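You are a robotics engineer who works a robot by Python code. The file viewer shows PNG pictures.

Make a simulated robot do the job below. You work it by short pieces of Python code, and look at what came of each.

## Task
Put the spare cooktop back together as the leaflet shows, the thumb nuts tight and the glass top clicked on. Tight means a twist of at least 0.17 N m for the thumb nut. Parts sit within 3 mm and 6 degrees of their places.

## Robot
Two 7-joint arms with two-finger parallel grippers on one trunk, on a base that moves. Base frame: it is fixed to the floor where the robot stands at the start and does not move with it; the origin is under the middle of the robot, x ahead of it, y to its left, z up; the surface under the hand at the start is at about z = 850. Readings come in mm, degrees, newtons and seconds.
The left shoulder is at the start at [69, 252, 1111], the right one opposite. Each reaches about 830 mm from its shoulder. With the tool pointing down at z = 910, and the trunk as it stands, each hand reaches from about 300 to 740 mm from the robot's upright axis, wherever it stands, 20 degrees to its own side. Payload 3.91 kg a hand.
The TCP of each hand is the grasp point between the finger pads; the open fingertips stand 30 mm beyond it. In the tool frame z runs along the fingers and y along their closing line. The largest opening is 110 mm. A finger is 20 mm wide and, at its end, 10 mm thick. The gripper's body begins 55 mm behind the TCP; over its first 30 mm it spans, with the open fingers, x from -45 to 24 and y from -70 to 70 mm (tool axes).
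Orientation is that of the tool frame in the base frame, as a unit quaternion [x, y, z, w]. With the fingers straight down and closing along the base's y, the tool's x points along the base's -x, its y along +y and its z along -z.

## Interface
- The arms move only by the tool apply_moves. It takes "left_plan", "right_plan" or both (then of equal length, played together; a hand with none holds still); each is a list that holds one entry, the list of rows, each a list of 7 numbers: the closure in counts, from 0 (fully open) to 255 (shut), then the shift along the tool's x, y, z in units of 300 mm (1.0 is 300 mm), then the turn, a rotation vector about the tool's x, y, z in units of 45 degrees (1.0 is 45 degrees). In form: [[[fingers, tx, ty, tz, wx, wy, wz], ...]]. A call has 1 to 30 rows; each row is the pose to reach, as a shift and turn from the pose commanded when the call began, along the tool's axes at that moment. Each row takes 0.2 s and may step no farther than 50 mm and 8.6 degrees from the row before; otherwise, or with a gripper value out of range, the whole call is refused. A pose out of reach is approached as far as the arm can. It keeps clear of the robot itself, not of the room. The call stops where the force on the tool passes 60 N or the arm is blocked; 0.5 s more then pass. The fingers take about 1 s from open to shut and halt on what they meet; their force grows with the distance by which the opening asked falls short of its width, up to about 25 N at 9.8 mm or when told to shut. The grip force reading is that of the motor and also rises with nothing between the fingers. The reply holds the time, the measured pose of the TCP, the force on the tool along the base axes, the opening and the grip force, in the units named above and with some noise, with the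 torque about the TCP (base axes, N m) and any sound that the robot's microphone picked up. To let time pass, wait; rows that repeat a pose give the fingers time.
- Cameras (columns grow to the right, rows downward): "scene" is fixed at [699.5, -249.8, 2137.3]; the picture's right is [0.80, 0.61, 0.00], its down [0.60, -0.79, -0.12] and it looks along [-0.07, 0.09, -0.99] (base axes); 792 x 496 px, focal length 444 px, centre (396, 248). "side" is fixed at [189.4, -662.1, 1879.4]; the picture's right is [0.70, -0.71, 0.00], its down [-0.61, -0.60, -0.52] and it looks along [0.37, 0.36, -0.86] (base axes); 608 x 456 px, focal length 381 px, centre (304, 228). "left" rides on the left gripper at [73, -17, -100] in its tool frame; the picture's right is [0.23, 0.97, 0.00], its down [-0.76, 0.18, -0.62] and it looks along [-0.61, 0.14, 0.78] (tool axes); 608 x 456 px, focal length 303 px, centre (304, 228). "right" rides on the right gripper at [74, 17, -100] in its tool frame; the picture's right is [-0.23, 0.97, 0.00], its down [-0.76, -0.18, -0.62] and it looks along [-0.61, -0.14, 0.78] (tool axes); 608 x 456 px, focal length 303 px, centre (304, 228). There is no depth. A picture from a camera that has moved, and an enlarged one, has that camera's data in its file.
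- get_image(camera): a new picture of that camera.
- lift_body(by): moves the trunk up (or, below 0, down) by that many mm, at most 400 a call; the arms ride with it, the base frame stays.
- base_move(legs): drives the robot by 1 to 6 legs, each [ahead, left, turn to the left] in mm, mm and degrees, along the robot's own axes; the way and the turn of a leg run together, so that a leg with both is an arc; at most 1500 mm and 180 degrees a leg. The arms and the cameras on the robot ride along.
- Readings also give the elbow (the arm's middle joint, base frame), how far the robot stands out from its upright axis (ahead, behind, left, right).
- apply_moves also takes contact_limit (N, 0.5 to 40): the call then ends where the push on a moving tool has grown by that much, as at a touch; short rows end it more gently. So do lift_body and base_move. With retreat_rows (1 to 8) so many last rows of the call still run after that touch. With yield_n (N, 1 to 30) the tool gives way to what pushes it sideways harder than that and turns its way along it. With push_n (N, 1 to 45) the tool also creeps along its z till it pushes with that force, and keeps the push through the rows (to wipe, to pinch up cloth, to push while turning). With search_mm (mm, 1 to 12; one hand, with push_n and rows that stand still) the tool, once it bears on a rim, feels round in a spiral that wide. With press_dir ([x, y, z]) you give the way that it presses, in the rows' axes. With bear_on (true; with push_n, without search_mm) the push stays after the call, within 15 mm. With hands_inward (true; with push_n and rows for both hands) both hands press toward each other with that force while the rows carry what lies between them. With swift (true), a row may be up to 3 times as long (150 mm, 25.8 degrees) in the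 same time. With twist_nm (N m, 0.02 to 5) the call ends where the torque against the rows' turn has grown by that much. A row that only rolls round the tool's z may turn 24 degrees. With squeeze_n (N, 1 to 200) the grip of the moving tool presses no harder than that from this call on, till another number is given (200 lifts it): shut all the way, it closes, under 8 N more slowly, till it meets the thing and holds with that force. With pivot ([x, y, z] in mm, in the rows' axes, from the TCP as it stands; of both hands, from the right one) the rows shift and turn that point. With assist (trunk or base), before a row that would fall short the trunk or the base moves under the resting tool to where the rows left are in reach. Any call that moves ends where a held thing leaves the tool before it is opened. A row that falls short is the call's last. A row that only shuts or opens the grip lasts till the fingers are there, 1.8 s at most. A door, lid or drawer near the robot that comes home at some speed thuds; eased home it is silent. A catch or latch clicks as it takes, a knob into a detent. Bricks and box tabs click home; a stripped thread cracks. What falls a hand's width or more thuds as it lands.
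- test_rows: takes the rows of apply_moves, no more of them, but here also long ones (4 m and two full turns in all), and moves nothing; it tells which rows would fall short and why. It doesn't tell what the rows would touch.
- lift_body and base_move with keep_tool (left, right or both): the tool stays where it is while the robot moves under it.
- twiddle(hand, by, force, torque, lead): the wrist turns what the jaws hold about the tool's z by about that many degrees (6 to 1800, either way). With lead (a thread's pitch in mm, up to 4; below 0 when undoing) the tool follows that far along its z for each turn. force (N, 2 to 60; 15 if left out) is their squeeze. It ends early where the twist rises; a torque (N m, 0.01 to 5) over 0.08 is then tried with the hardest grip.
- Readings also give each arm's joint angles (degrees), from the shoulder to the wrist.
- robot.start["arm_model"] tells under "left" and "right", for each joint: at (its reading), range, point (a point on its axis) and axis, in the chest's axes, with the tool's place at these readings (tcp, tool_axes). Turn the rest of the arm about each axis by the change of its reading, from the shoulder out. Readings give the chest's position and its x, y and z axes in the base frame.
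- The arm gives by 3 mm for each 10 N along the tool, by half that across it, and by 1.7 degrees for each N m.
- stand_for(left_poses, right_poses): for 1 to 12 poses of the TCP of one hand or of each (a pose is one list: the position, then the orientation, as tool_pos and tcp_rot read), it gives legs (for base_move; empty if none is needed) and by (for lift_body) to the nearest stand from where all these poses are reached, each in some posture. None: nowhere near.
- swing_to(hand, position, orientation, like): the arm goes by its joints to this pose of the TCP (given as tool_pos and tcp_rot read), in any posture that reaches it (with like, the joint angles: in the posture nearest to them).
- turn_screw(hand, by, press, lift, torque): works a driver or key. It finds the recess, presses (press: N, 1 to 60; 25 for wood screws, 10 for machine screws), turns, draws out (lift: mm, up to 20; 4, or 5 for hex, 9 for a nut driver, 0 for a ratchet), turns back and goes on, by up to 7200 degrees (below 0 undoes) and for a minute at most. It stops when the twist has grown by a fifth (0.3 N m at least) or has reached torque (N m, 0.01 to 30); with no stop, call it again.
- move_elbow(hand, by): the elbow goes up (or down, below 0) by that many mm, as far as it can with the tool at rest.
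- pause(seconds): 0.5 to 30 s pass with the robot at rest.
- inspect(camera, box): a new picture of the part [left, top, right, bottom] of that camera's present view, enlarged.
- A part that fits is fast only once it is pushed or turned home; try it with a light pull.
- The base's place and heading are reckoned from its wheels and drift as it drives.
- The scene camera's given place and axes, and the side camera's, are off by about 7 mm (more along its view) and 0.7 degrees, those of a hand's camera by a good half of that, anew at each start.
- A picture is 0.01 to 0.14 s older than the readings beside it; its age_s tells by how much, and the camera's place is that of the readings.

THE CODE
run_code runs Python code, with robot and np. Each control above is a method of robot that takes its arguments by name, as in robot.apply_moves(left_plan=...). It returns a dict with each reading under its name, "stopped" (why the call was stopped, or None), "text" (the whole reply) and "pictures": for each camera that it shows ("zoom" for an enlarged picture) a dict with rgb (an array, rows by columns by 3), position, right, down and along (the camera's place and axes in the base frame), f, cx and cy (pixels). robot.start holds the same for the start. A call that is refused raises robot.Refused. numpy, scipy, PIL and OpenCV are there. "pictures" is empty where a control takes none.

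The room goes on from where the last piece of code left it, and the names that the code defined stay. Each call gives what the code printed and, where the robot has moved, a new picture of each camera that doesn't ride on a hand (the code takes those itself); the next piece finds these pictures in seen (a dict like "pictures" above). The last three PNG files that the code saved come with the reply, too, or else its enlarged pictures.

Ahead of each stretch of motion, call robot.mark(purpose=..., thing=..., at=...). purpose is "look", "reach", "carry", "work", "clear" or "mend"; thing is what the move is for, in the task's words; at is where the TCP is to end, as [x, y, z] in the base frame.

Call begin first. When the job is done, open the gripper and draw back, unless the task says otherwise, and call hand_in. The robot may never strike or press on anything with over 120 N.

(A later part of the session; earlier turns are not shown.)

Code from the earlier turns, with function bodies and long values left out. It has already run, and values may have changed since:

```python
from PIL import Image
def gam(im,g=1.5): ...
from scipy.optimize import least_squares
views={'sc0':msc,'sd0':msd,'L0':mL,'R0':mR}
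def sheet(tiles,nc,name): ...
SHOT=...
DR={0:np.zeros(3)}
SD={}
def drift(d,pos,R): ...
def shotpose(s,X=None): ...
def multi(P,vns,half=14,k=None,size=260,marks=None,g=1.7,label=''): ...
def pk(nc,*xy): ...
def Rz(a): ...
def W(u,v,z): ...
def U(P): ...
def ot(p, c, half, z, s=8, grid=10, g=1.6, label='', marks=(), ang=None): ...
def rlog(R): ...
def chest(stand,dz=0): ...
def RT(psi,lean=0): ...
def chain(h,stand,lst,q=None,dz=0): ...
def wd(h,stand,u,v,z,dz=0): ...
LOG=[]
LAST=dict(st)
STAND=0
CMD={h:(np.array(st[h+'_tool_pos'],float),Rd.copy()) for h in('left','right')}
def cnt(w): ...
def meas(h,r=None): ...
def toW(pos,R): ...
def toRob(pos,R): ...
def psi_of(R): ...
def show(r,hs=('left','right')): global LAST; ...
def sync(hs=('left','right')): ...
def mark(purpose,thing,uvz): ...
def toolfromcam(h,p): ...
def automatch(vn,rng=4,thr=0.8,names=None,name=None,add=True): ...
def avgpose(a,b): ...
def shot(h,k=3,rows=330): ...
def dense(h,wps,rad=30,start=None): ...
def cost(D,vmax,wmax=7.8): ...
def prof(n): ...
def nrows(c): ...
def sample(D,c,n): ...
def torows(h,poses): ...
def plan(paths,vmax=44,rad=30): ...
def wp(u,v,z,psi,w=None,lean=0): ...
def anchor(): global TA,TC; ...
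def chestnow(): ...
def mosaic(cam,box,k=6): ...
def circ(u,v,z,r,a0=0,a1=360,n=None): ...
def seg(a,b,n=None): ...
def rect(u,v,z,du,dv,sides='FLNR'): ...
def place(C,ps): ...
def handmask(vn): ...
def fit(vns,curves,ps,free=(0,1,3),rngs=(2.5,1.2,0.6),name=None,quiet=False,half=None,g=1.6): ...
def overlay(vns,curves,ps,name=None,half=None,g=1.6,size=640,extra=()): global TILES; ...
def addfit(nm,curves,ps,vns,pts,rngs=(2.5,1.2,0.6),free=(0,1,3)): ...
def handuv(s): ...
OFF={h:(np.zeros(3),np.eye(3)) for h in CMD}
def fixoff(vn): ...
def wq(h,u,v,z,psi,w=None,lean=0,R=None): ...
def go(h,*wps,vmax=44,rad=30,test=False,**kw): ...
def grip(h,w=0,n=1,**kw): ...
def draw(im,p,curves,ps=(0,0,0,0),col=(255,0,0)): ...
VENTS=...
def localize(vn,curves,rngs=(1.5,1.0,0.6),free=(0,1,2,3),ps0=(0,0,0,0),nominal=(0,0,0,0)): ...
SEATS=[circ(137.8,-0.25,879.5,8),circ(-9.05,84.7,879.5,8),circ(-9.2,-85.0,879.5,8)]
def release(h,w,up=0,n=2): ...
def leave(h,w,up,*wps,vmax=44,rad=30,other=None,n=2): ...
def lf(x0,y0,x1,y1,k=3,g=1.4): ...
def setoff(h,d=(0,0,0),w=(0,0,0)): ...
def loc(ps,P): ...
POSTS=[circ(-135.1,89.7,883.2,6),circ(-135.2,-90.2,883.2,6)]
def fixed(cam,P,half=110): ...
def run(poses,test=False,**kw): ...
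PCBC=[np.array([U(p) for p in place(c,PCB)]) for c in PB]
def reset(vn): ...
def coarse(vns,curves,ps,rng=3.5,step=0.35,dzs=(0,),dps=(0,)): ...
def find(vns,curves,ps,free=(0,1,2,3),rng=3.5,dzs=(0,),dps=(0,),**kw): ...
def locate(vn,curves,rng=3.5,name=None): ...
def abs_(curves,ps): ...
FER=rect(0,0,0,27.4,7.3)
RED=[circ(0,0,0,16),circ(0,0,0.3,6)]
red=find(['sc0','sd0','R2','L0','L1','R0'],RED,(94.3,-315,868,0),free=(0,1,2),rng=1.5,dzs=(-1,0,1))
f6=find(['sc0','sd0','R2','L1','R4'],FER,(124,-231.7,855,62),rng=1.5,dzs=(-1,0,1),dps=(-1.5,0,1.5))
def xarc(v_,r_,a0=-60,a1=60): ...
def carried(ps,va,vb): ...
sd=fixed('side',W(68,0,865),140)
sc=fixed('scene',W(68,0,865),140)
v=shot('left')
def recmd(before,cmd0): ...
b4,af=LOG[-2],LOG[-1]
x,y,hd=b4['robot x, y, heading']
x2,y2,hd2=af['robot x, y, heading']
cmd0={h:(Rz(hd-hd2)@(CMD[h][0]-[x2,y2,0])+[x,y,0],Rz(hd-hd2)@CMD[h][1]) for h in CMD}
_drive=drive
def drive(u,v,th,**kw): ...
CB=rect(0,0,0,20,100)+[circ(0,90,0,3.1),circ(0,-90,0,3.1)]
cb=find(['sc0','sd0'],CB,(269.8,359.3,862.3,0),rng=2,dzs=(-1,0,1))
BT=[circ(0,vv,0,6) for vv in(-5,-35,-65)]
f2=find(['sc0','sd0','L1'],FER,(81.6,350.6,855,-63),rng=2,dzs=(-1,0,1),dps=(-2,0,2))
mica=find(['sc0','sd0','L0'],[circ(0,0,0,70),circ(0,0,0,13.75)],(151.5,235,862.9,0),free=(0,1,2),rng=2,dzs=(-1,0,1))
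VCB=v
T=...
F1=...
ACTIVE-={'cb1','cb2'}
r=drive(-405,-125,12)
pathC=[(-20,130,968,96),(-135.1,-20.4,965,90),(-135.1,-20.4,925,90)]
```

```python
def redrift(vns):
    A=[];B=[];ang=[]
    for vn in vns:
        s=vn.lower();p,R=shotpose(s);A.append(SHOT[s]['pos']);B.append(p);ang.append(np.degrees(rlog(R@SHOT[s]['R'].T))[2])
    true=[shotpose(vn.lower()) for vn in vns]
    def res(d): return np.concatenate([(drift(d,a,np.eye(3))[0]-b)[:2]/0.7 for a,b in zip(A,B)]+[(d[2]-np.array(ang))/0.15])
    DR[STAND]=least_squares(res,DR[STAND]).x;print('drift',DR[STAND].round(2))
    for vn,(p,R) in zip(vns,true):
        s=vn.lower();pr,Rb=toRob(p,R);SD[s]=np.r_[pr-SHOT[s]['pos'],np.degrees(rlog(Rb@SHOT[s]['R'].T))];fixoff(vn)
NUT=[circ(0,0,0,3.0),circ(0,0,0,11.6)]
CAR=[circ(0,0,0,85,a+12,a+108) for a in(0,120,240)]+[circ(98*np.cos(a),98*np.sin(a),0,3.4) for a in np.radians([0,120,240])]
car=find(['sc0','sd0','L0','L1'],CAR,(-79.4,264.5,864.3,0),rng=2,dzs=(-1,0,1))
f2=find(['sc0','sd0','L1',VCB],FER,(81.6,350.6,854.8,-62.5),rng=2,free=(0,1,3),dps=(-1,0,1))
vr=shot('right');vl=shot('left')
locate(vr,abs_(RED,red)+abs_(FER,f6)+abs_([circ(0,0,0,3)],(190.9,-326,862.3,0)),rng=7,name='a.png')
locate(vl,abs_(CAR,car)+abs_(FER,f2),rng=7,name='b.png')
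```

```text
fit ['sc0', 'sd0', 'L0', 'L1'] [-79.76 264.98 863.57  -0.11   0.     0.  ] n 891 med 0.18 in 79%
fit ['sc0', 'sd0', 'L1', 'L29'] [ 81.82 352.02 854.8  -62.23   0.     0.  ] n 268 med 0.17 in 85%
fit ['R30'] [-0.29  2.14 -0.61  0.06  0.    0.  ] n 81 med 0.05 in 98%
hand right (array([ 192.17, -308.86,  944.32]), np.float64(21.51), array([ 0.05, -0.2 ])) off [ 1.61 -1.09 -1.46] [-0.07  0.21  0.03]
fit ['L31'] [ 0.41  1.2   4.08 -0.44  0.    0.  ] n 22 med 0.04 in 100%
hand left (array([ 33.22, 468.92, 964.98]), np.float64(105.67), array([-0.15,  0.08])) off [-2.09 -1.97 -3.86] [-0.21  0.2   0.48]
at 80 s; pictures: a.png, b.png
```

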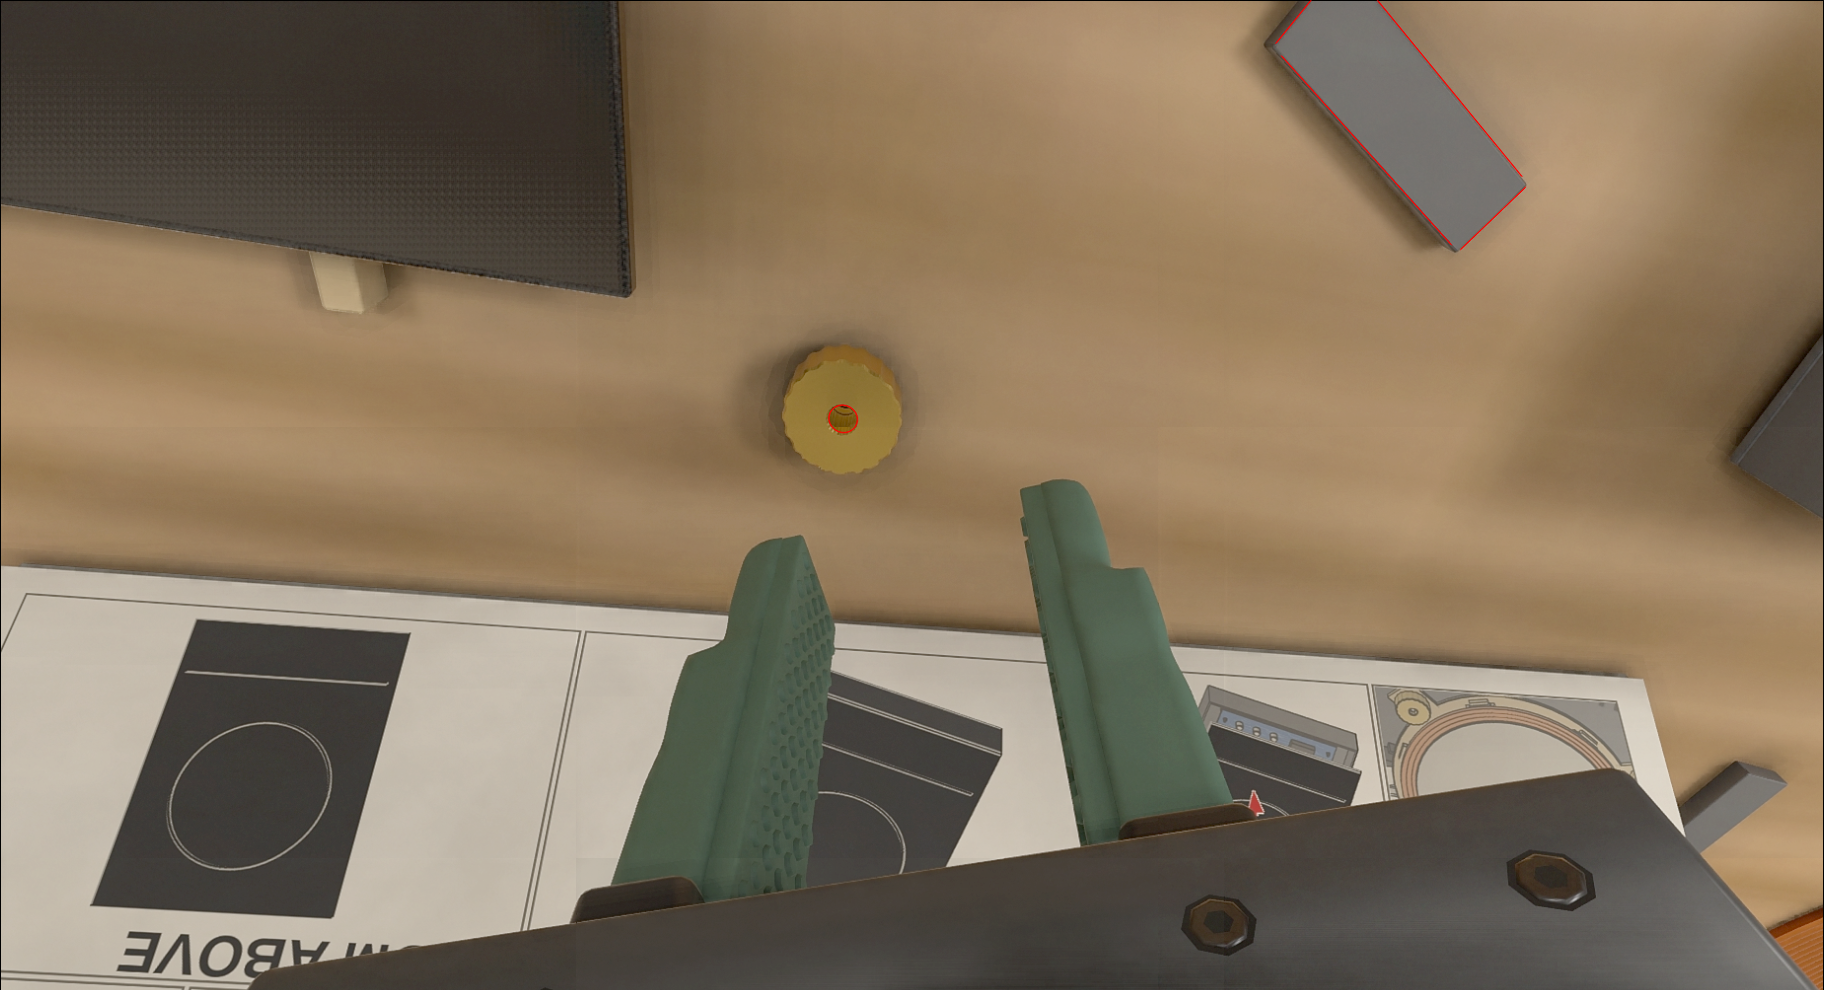

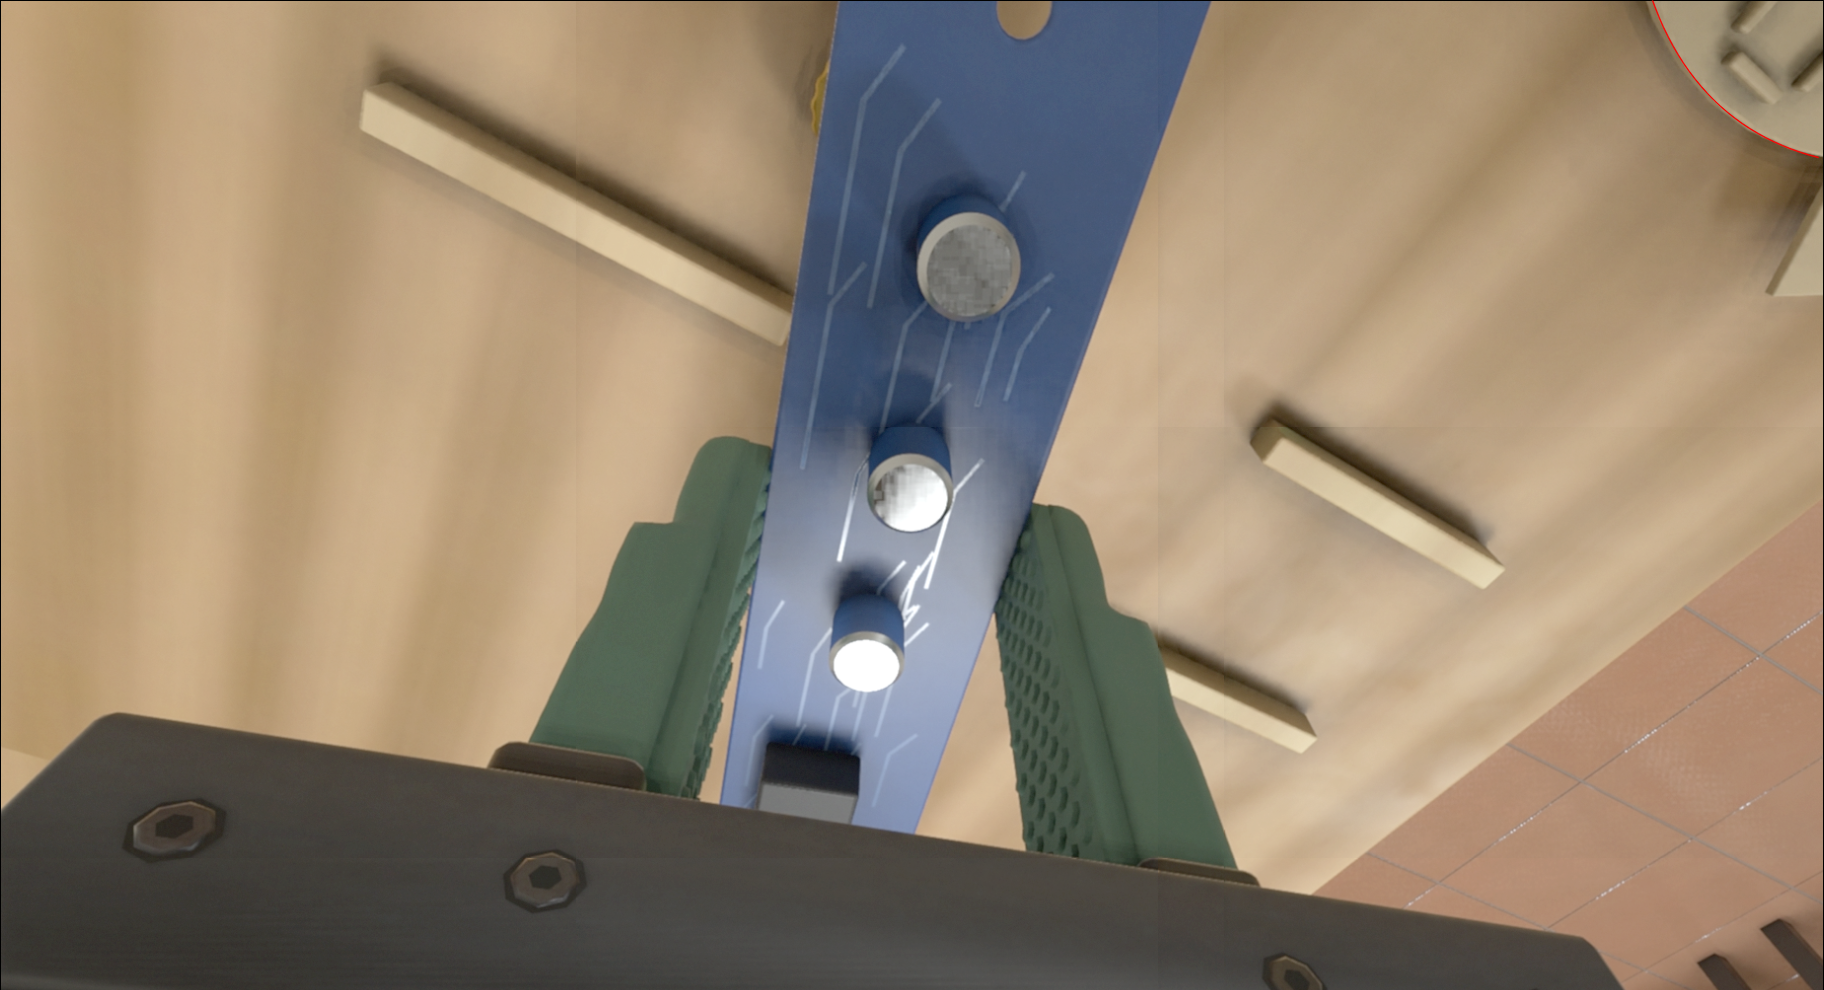

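```python
reset(vl);redrift([vr]);VN1=vr
mark('carry','control board',(-135.1,-20.4,910))
r=go('left',*pathC,rad=30)
v=shot('left');sd=fixed('side',W(-135,0,895),130);sc=fixed('scene',W(-135,0,895),130)
locate(v,SEATS+VENTS+POSTS+PCBC[:4],name='a.png')
c1=find(v,CB,(-135.1,-0.2,899,0),dzs=(-1,0,1),dps=(-.5,0,.5))
c2=fit([v,sd,sc],CB,c1,free=(0,1,2,3,4,5),rngs=(1,.6,.45),name='b.png')
for P in place(np.array([[0,90,0],[0,-90,0.]]),c2): print('hole',U(P).round(2))
```

```text
drift [-2.48 -0.8   0.02]
hand right (array([ 192.17, -308.86,  944.32]), np.float64(21.51), array([ 0.05, -0.2 ])) off [ 1.66  1.27 -1.46] [-0.07  0.21  0.1 ]
t 83.4 stopped: None ["left joints allow a turn about the tool's z of: [180.0, -160.0]"]
 l uvz [-130.9  -18.8  932.7] psi 89.6 tilt [0.1 0.2] m-c [ 2.  -0.6  3.8] [0.1 0.1 0.1] w 38.8 gf 24.2 F [0.4, -1.2, 0.1] T [-0.02, 0.0, 0.01] q [128, 20, -98, 135, -86, 80, 12]
fit ['L32'] [ 1.33 -1.57 -0.67 -0.08  0.    0.  ] n 602 med 0.13 in 100%
hand left (array([-132.15,  -17.66,  933.04]), np.float64(89.72), array([0.1 , 0.15])) off [0.86 0.77 4.18] [-0.05  0.1   0.2 ]
fit ['L32'] [-135.07    3.3   895.78   -0.58    0.      0.  ] n 89 med 0.07 in 90%
fit ['L32', 'si33', 'sc34'] [-134.74    4.37  894.46   -0.58   -0.64    4.48] n 488 med 0.29 in 58%
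hole [-133.87   94.36  893.39]
hole [-135.61  -85.62  895.54]
at 83 s; pictures: scene, side, a.png, b.png
```

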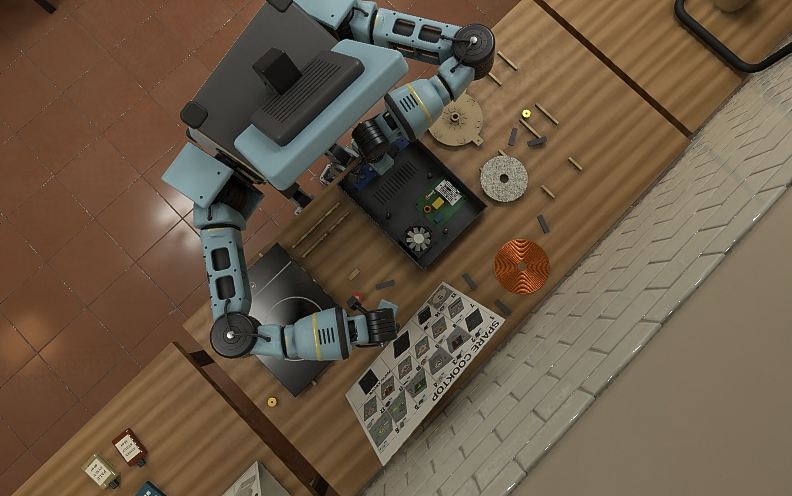

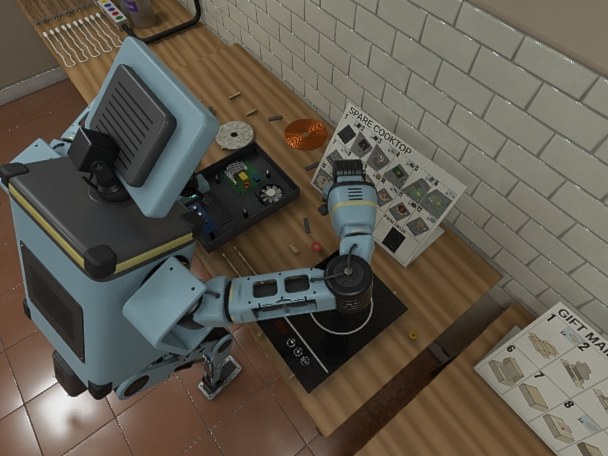

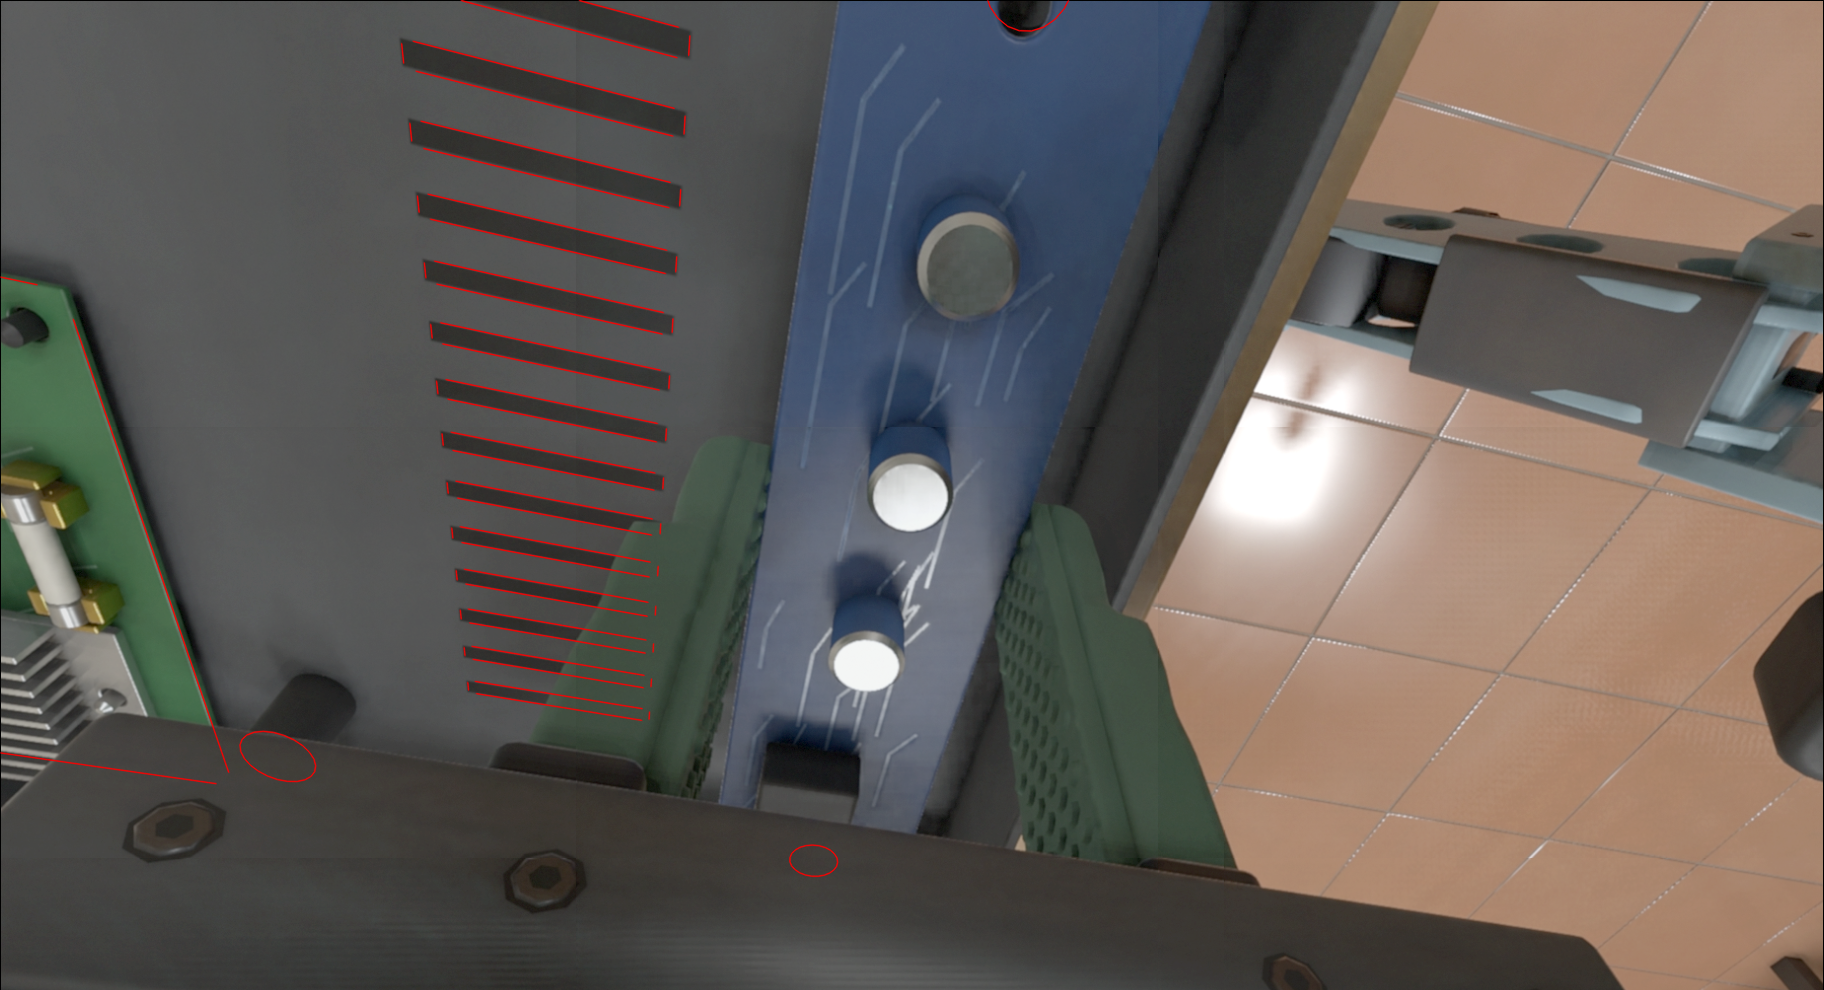

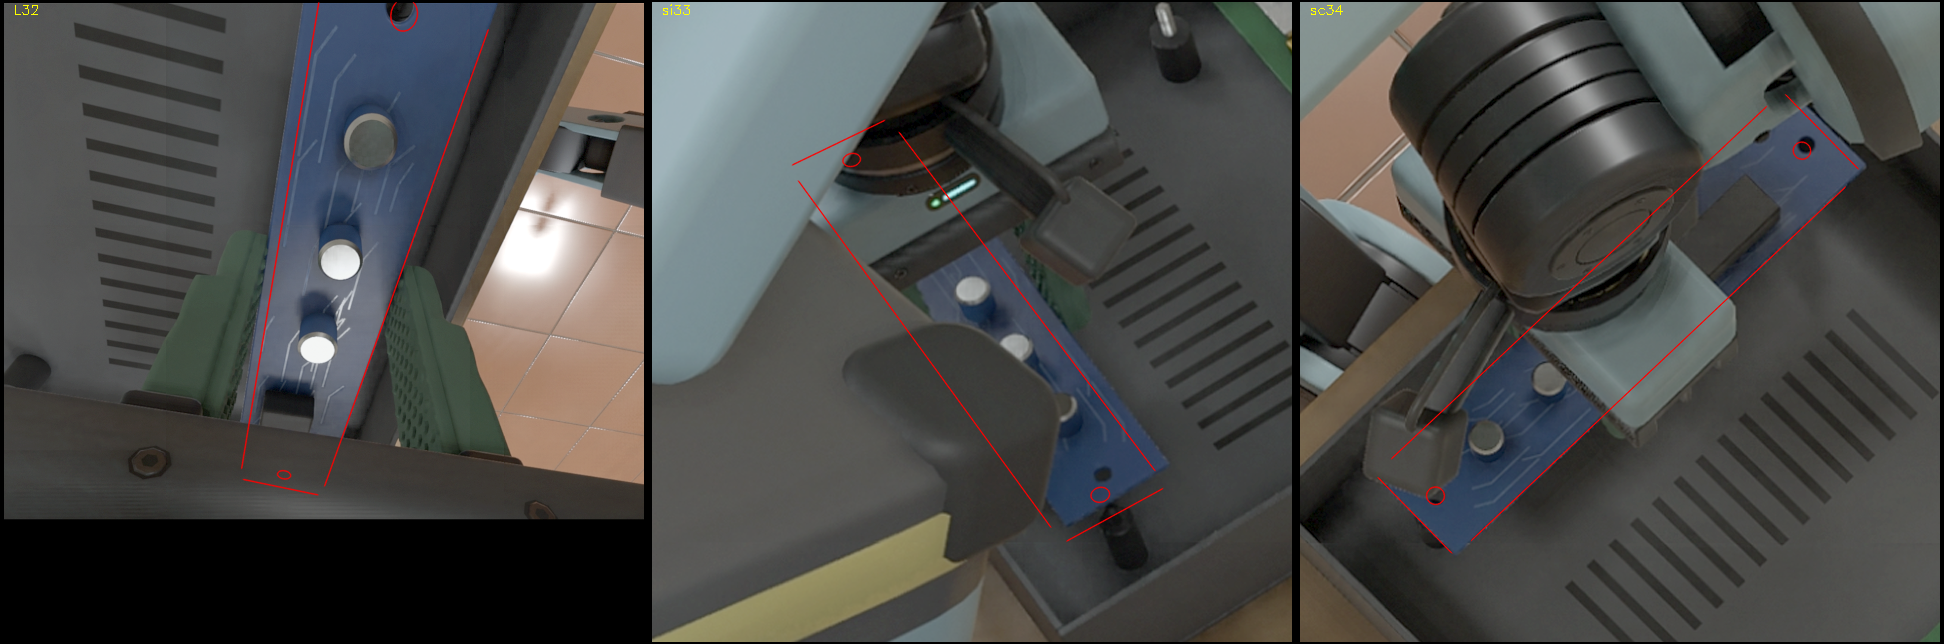

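```python
c1=find([v,sd,sc],CB,(-132.2,2.5,907,-0.3),dzs=(-1.5,0,1.5),dps=(-.5,0,.5))
c2=fit([v,sd,sc],CB,c1,free=(0,1,2,3,4),rngs=(1,.6,.45),name='b.png')
for P in place(np.array([[0,90,0],[0,-90,0.]]),c2): print('hole',U(P).round(2))
for s_ in(1,-1): find(['sc0','L0','R0','R4','L10','L14',sd] ,[circ(0,0,0,6)],(-135.1,s_*90,883.2,0),free=(0,1,2),rng=1)
print(handuv(v))
```

```text
fit ['L32', 'si33', 'sc34'] [-131.53    2.93  907.21   -0.79    0.      0.  ] n 545 med 0.26 in 62%
fit ['L32', 'si33', 'sc34'] [-131.54    2.98  907.21   -0.79   -0.08    0.  ] n 536 med 0.26 in 62%
hole [-130.3    92.97  907.08]
hole [-132.77  -87.02  907.34]
fit ['sc0', 'L0', 'R0', 'R4', 'L10', 'L14', 'si33'] [-135.04   89.65  883.05    0.      0.      0.  ] n 106 med 0.18 in 77%
fit ['sc0', 'L0', 'R0', 'R4', 'L10', 'L14', 'si33'] [-135.11  -90.17  883.      0.      0.      0.  ] n 107 med 0.19 in 74%
(array([-132.15,  -17.66,  933.04]), np.float64(89.72), array([0.1 , 0.15]))
at 83 s; pictures: b.png
```

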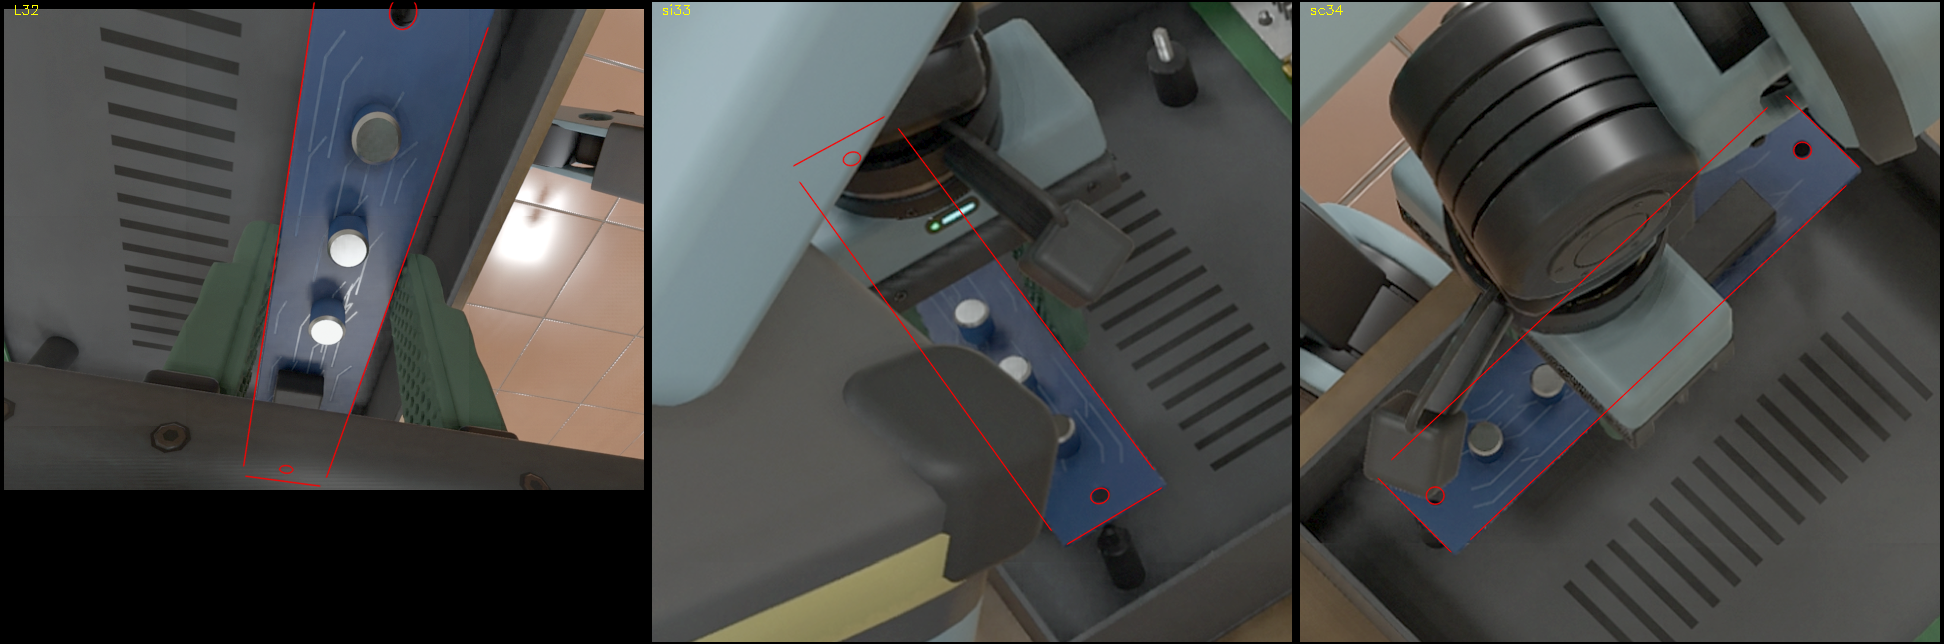

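```python
mark('carry','control board',(-135.4,-20.9,910.5))
r=go('left',(-135.4,-20.9,924,90.5),(-135.4,-20.9,906,90.5),vmax=4.5,rad=2,contact_limit=8)
keep=OFF['left'];v=shot('left');sd=fixed('side',W(-135,0,885),130);sc=fixed('scene',W(-135,0,885),130)
locate(v,SEATS+VENTS+PCBC[:4]);OFF['left']=keep
c1=find([v,sd,sc],CB,carried(c2,'L32',v),dzs=(-1.5,0,1.5),dps=(-.5,0,.5),free=(0,1,2,3,4),name='a.png')
```

```text
t 85.7 stopped: stopped in row 9 (left hand): the force on the tool changed by as much as was asked; the commanded pose now lies on the row's line, as far along as the tool got ["left joints allow a turn about the tool's z of: [180.0, -150.0]", "stopped in row 9 (left hand): the force on the tool changed by as much as was asked; the commanded pose now lies on the row's line, as far along as the tool got"]
 l uvz [-135.3  -22.2  910.6] psi 90.0 tilt [-0.1  0.1] m-c [ 0.9 -0.6  8.8] [ 0.   0.2 -0.3] w 38.8 gf 25.0 F [1.4, 3.7, 1.4] T [0.0, -0.02, 0.01] q [126, 19, -100, 135, -90, 80, 14]
fit ['L35'] [ 0.95 -2.24  0.03 -0.18  0.    0.  ] n 568 med 0.12 in 100%
hand left (array([-135.63,  -21.05,  910.25]), np.float64(90.2), array([-0.1 ,  0.09])) off [ 0.63  0.61 -0.35] [ 0.03  0.2  -0.11]
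fit ['L35', 'si36', 'sc37'] [-135.41   -0.75  884.31   -0.07   -0.45    0.2 ] n 557 med 0.25 in 62%
at 86 s; pictures: scene, side, a.png
```

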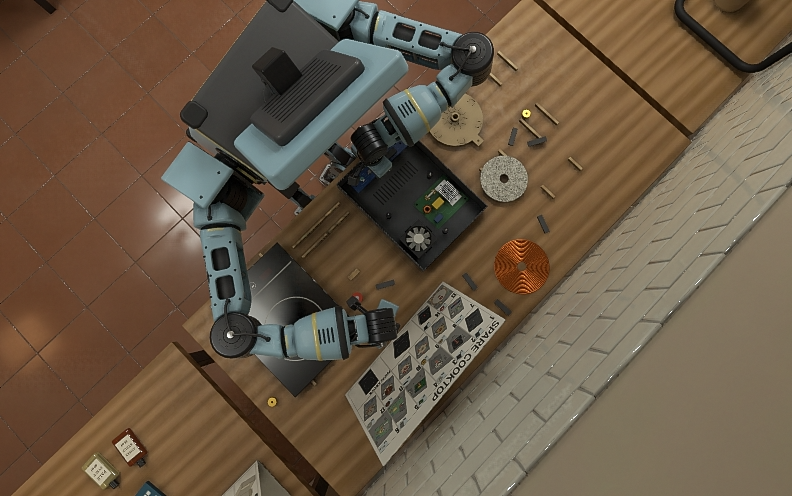

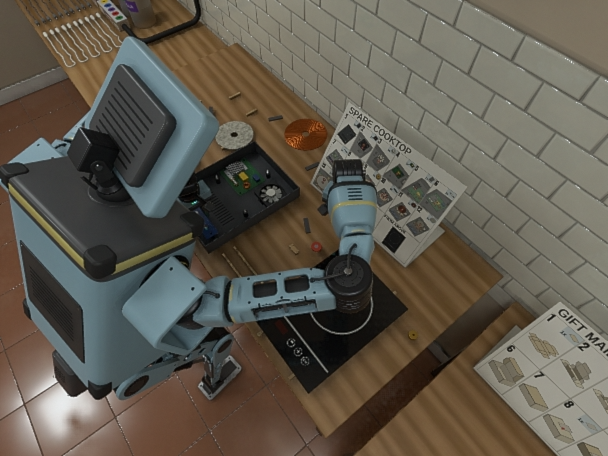

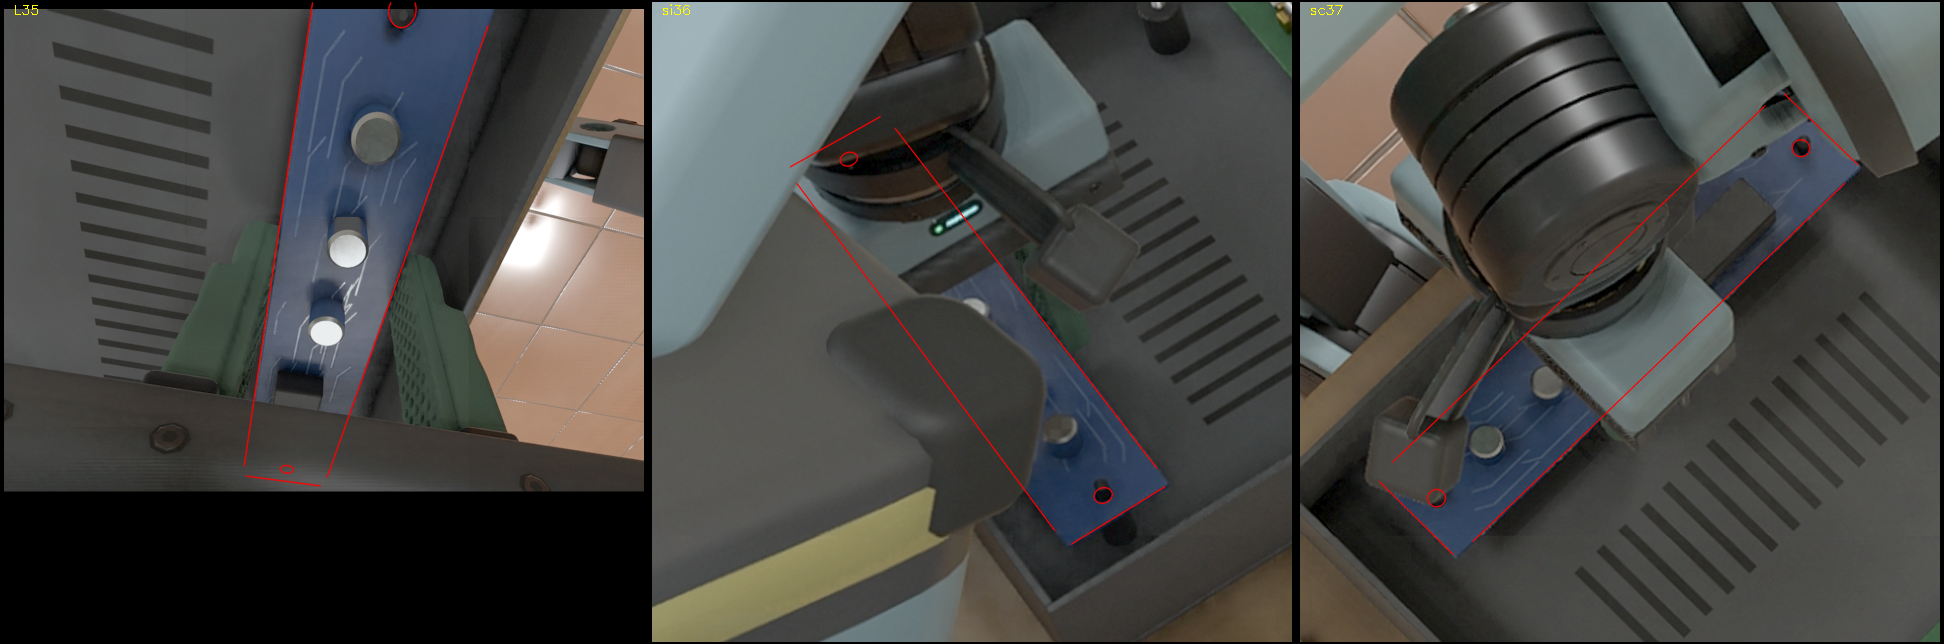

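```python
CBP=c1.copy()
setoff('left',(0.6,0.6,-0.4),(0,0.1,0))
mark('reach','coil carrier',(-79.8,265,898.5))
r=leave('left',45,0,(-135.6,-21,962,90,45),(-40,140,965,90,36),(-79.8,265,960,90,33),(-79.8,265,930,90,33),rad=30)
v=shot('left')
GUIDE=[]
for a in range(30,360,60):
    for c in rect(20.6,0,2.5,0.8,6.5,'FN')+rect(79.4,0,2.5,0.8,6.5,'FN')+sum([rect(r_,s_*9.3,2.5,5.5,0.8,'LR') for r_ in(30.5,71) for s_ in(1,-1)],[]): GUIDE.append(c@Rz(a).T)
CARC=abs_(CAR,car)
locate(v,CARC,name='a.png')
HUB=[circ(0,0,0,7.9),circ(0,0,0,11.6)]
hb=find([v,'sc0','sd0','L0'],HUB,(car[0],car[1],876.3,0),free=(0,1,2),rng=1,dzs=(-1,0,1),name='b.png',g=1)
sheet([ot(v,(-80,265),(60,90),866.5,s=9,g=1.0,marks=abs_(GUIDE,car))],1,'c.png')
```

```text
t 89.6 stopped: None ["left joints allow a turn about the tool's z of: [120.0, -210.0]"]
 l uvz [-78.6 262.6 927.7] psi 90.0 tilt [-0.1 -0.3] m-c [ 1.5 -2.  -2.7] [-0.3  0.3  0. ] w 33.0 gf 0.1 F [0.6, 0.2, 1.1] T [0.02, 0.02, 0.02] q [127, 70, -101, 127, -89, 86, -45]
fit ['L38'] [ 0.28 -1.52 -0.56  0.11  0.    0.  ] n 145 med 0.07 in 99%
hand left (array([-78.38, 263.98, 928.48]), np.float64(89.88), array([-0.18, -0.38])) off [ 2.02 -0.42 -1.92] [-0.38  0.28 -0.12]
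fit ['L38', 'sc0', 'sd0', 'L0'] [-80.17 264.63 878.01   0.     0.     0.  ] n 184 med 0.35 in 50%
at 90 s; pictures: scene, side, a.png, c.png
```

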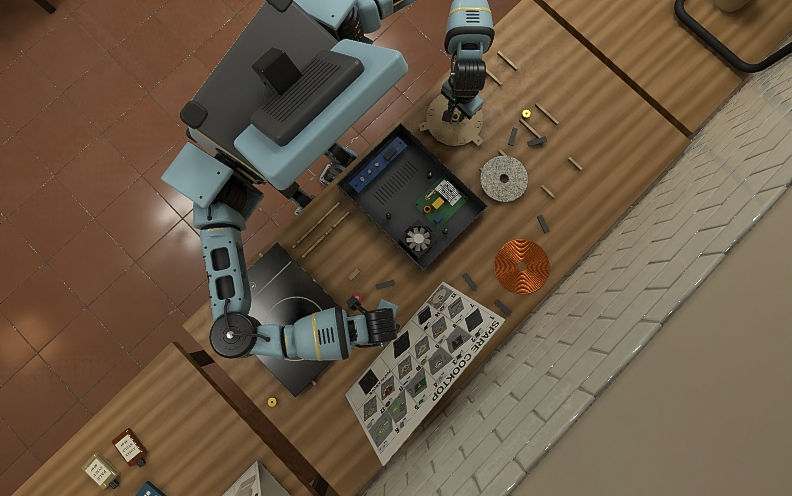

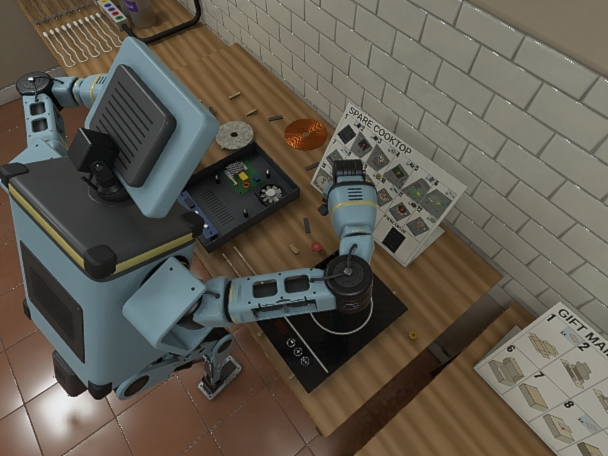

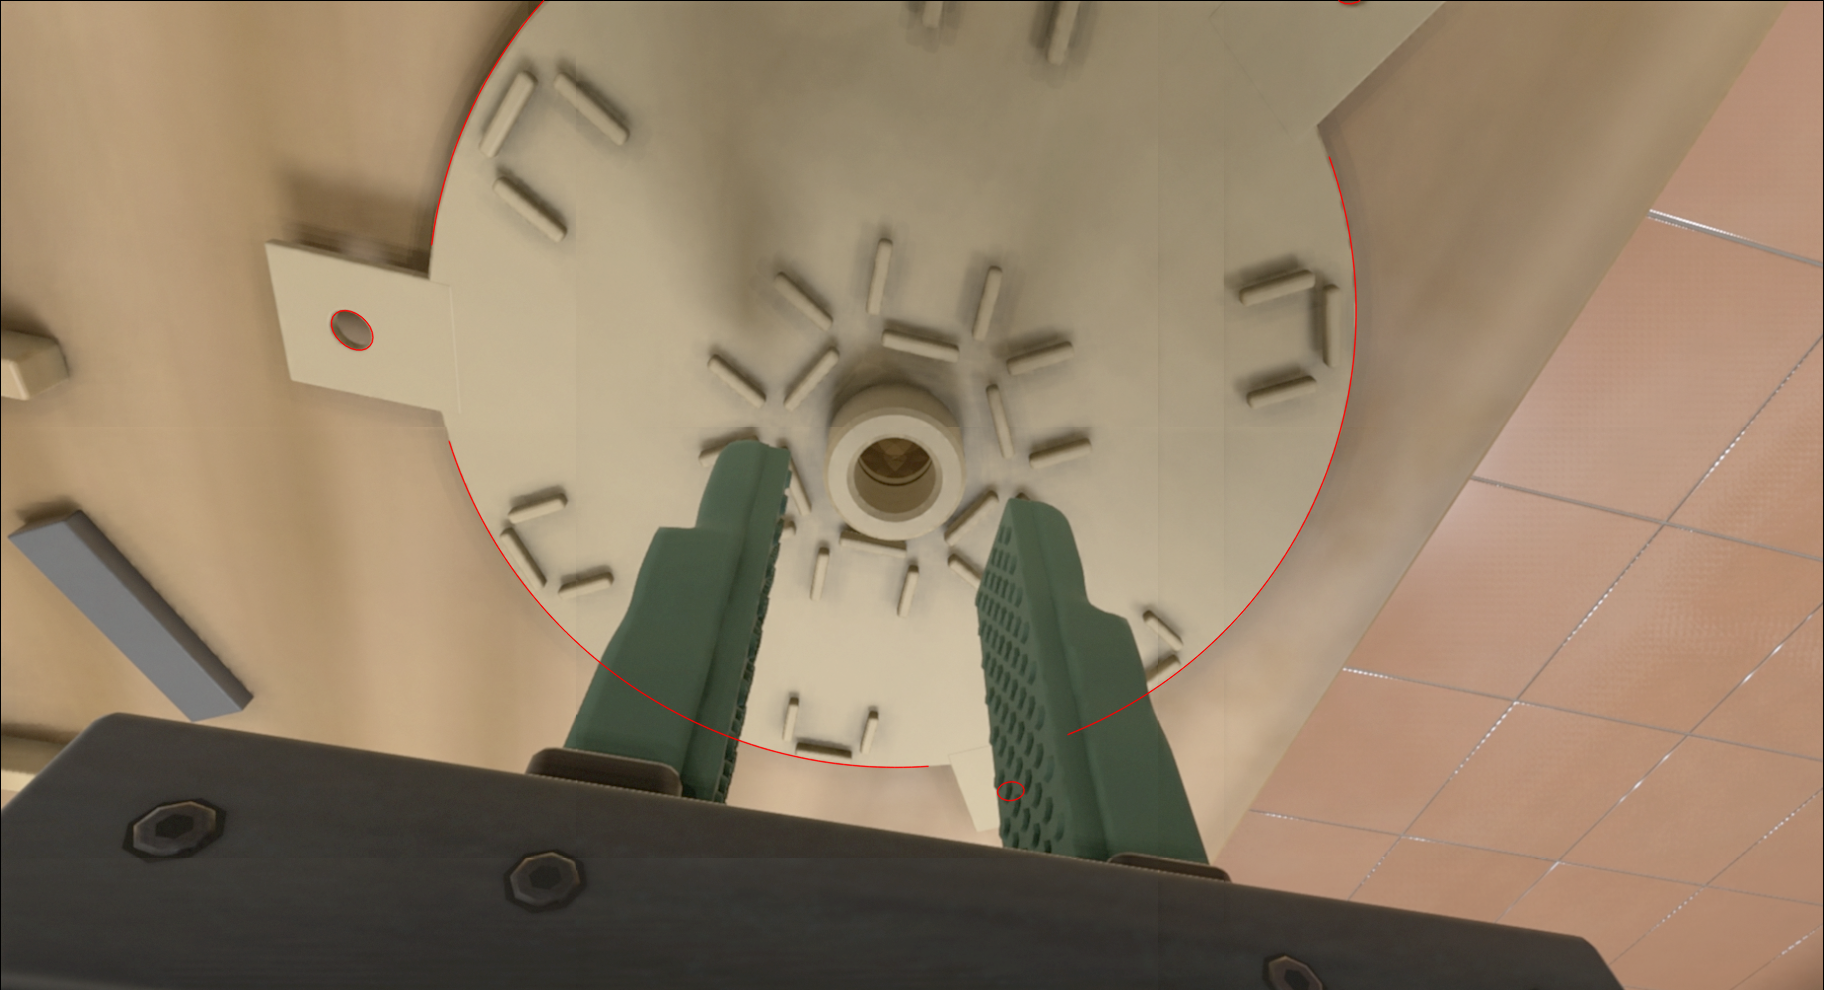

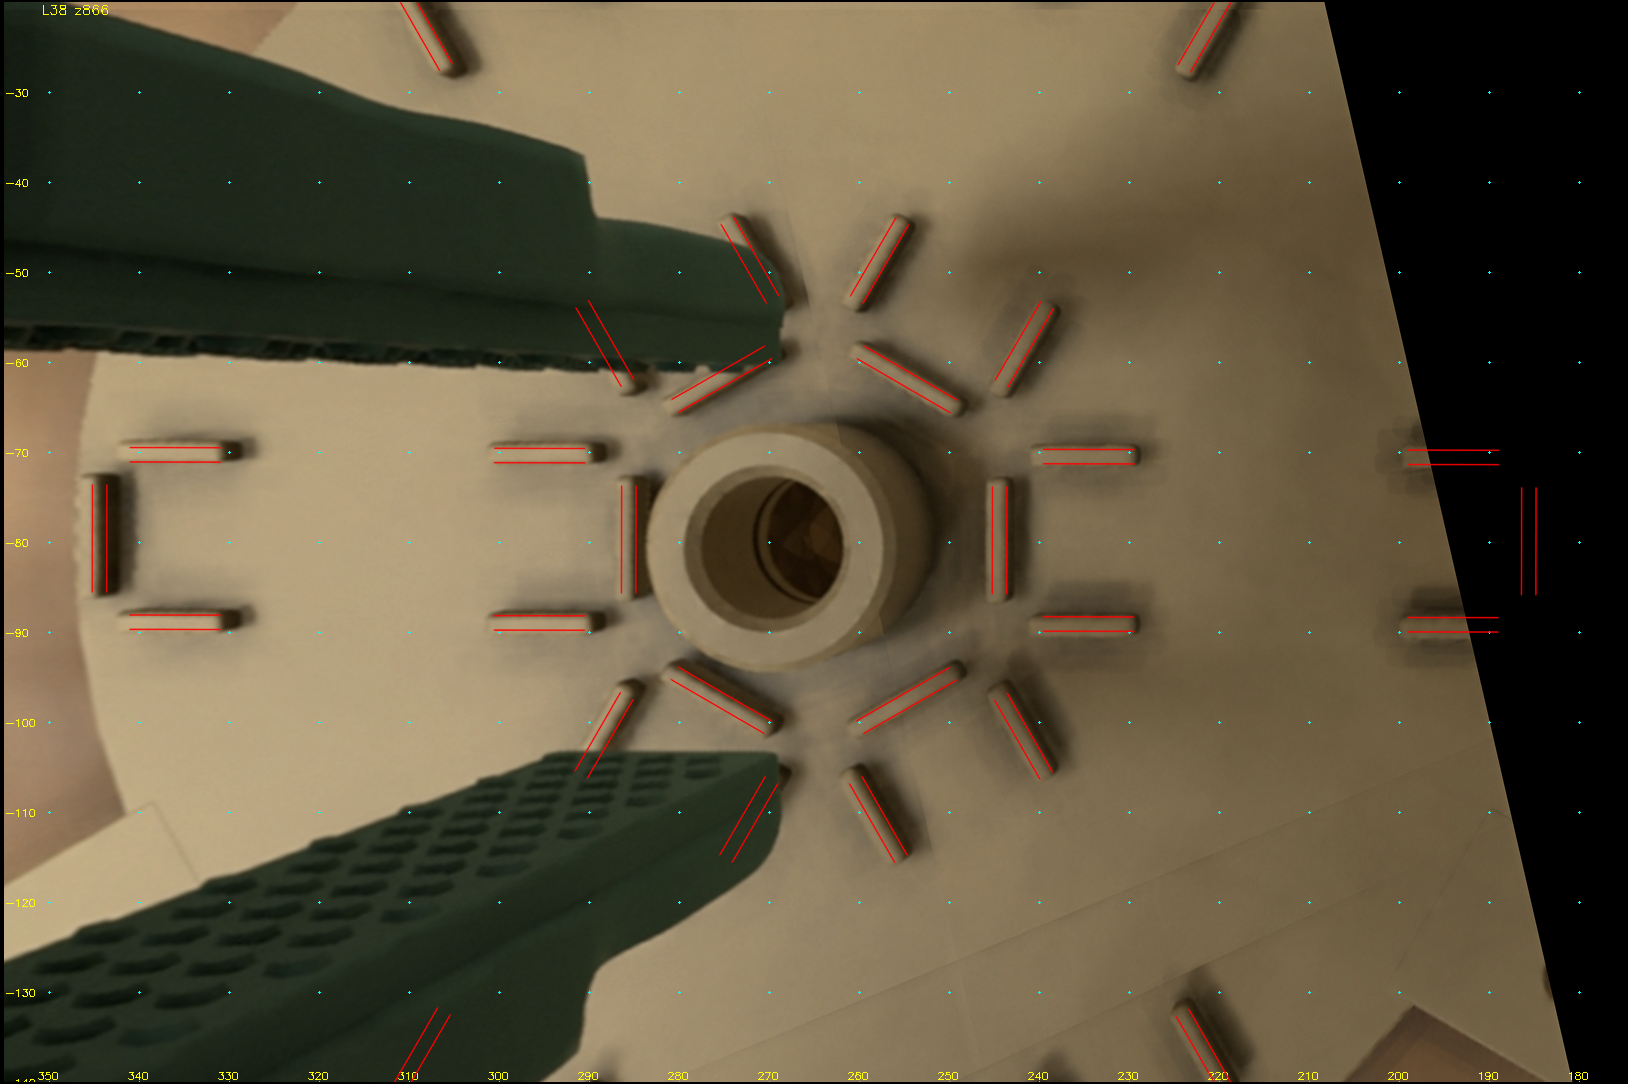

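```python
mark('reach','coil carrier',(-79.8,265,897.8))
r=go('left',(-79.8,265,912,89.9,33),(-79.8,265,897.8,89.9,33),vmax=16,rad=6)
r=grip('left',0)
assert 22<r['left_width']<28
ACTIVE-={'ear1','ear2','ear3','hub'}
setoff('left',(0.6,0,-0.5),(0,0.1,0))
mark('carry','coil carrier',(39.85,-0.2,917))
r=go('left',(-79.8,265,972,89.9),(39.85,-0.2,972,90),(39.85,-0.2,938,90),rad=30)
v=shot('left');sd=fixed('side',W(40,0,895),130);sc=fixed('scene',W(40,0,895),130)
Image.fromarray(gam(views[v]['rgb'],1.3)).save('a.png')
c1=find([sd,sc],CAR,(39.85,-0.2,903.5,0),dzs=(-2,-1,0,1,2),dps=(-1,-.5,0,.5,1),free=(0,1,2,3,4,5),name='b.png')
```

```text
t 90.7 stopped: None ["left joints allow a turn about the tool's z of: [120.0, -210.0]"]
 l uvz [-80.9 264.3 898.5] psi 90.0 tilt [-0.   0.3] m-c [ 0.8 -1.2 -1.2] [-0.   0.3 -0.1] w 32.8 gf 0.1 F [0.5, 0.3, 2.5] T [-0.05, 0.01, -0.03] q [124, 70, -102, 128, -93, 83, -44]
t 91.3 stopped: None ["left joints allow a turn about the tool's z of: [120.0, -210.0]"]
 l uvz [-82.3 262.6 897.3] psi 90.0 tilt [-0.   0.3] m-c [-0.8 -2.7 -2.4] [-0.   0.3 -0.1] w 25.5 gf 25.1 F [-0.5, -0.5, 3.3] T [-0.02, 0.01, -0.04] q [124, 70, -102, 128, -93, 83, -44]
t 94.1 stopped: None ["left joints allow a turn about the tool's z of: [150.0, -190.0]"]
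 l uvz [ 39.2  -1.1 936.7] psi 90.0 tilt [-0.2 -0.2] m-c [-0.1 -0.9 -1.8] [-0.1  0.3 -0. ] w 25.5 gf 25.1 F [-0.3, 0.2, -0.8] T [-0.02, -0.03, 0.06] q [126, 19, -97, 102, -84, 84, -20]
fit ['si40', 'sc41'] [ 38.82  -0.38 901.39   0.05   0.46   0.01] n 500 med 0.18 in 76%
at 94 s; pictures: scene, side, a.png, b.png
```

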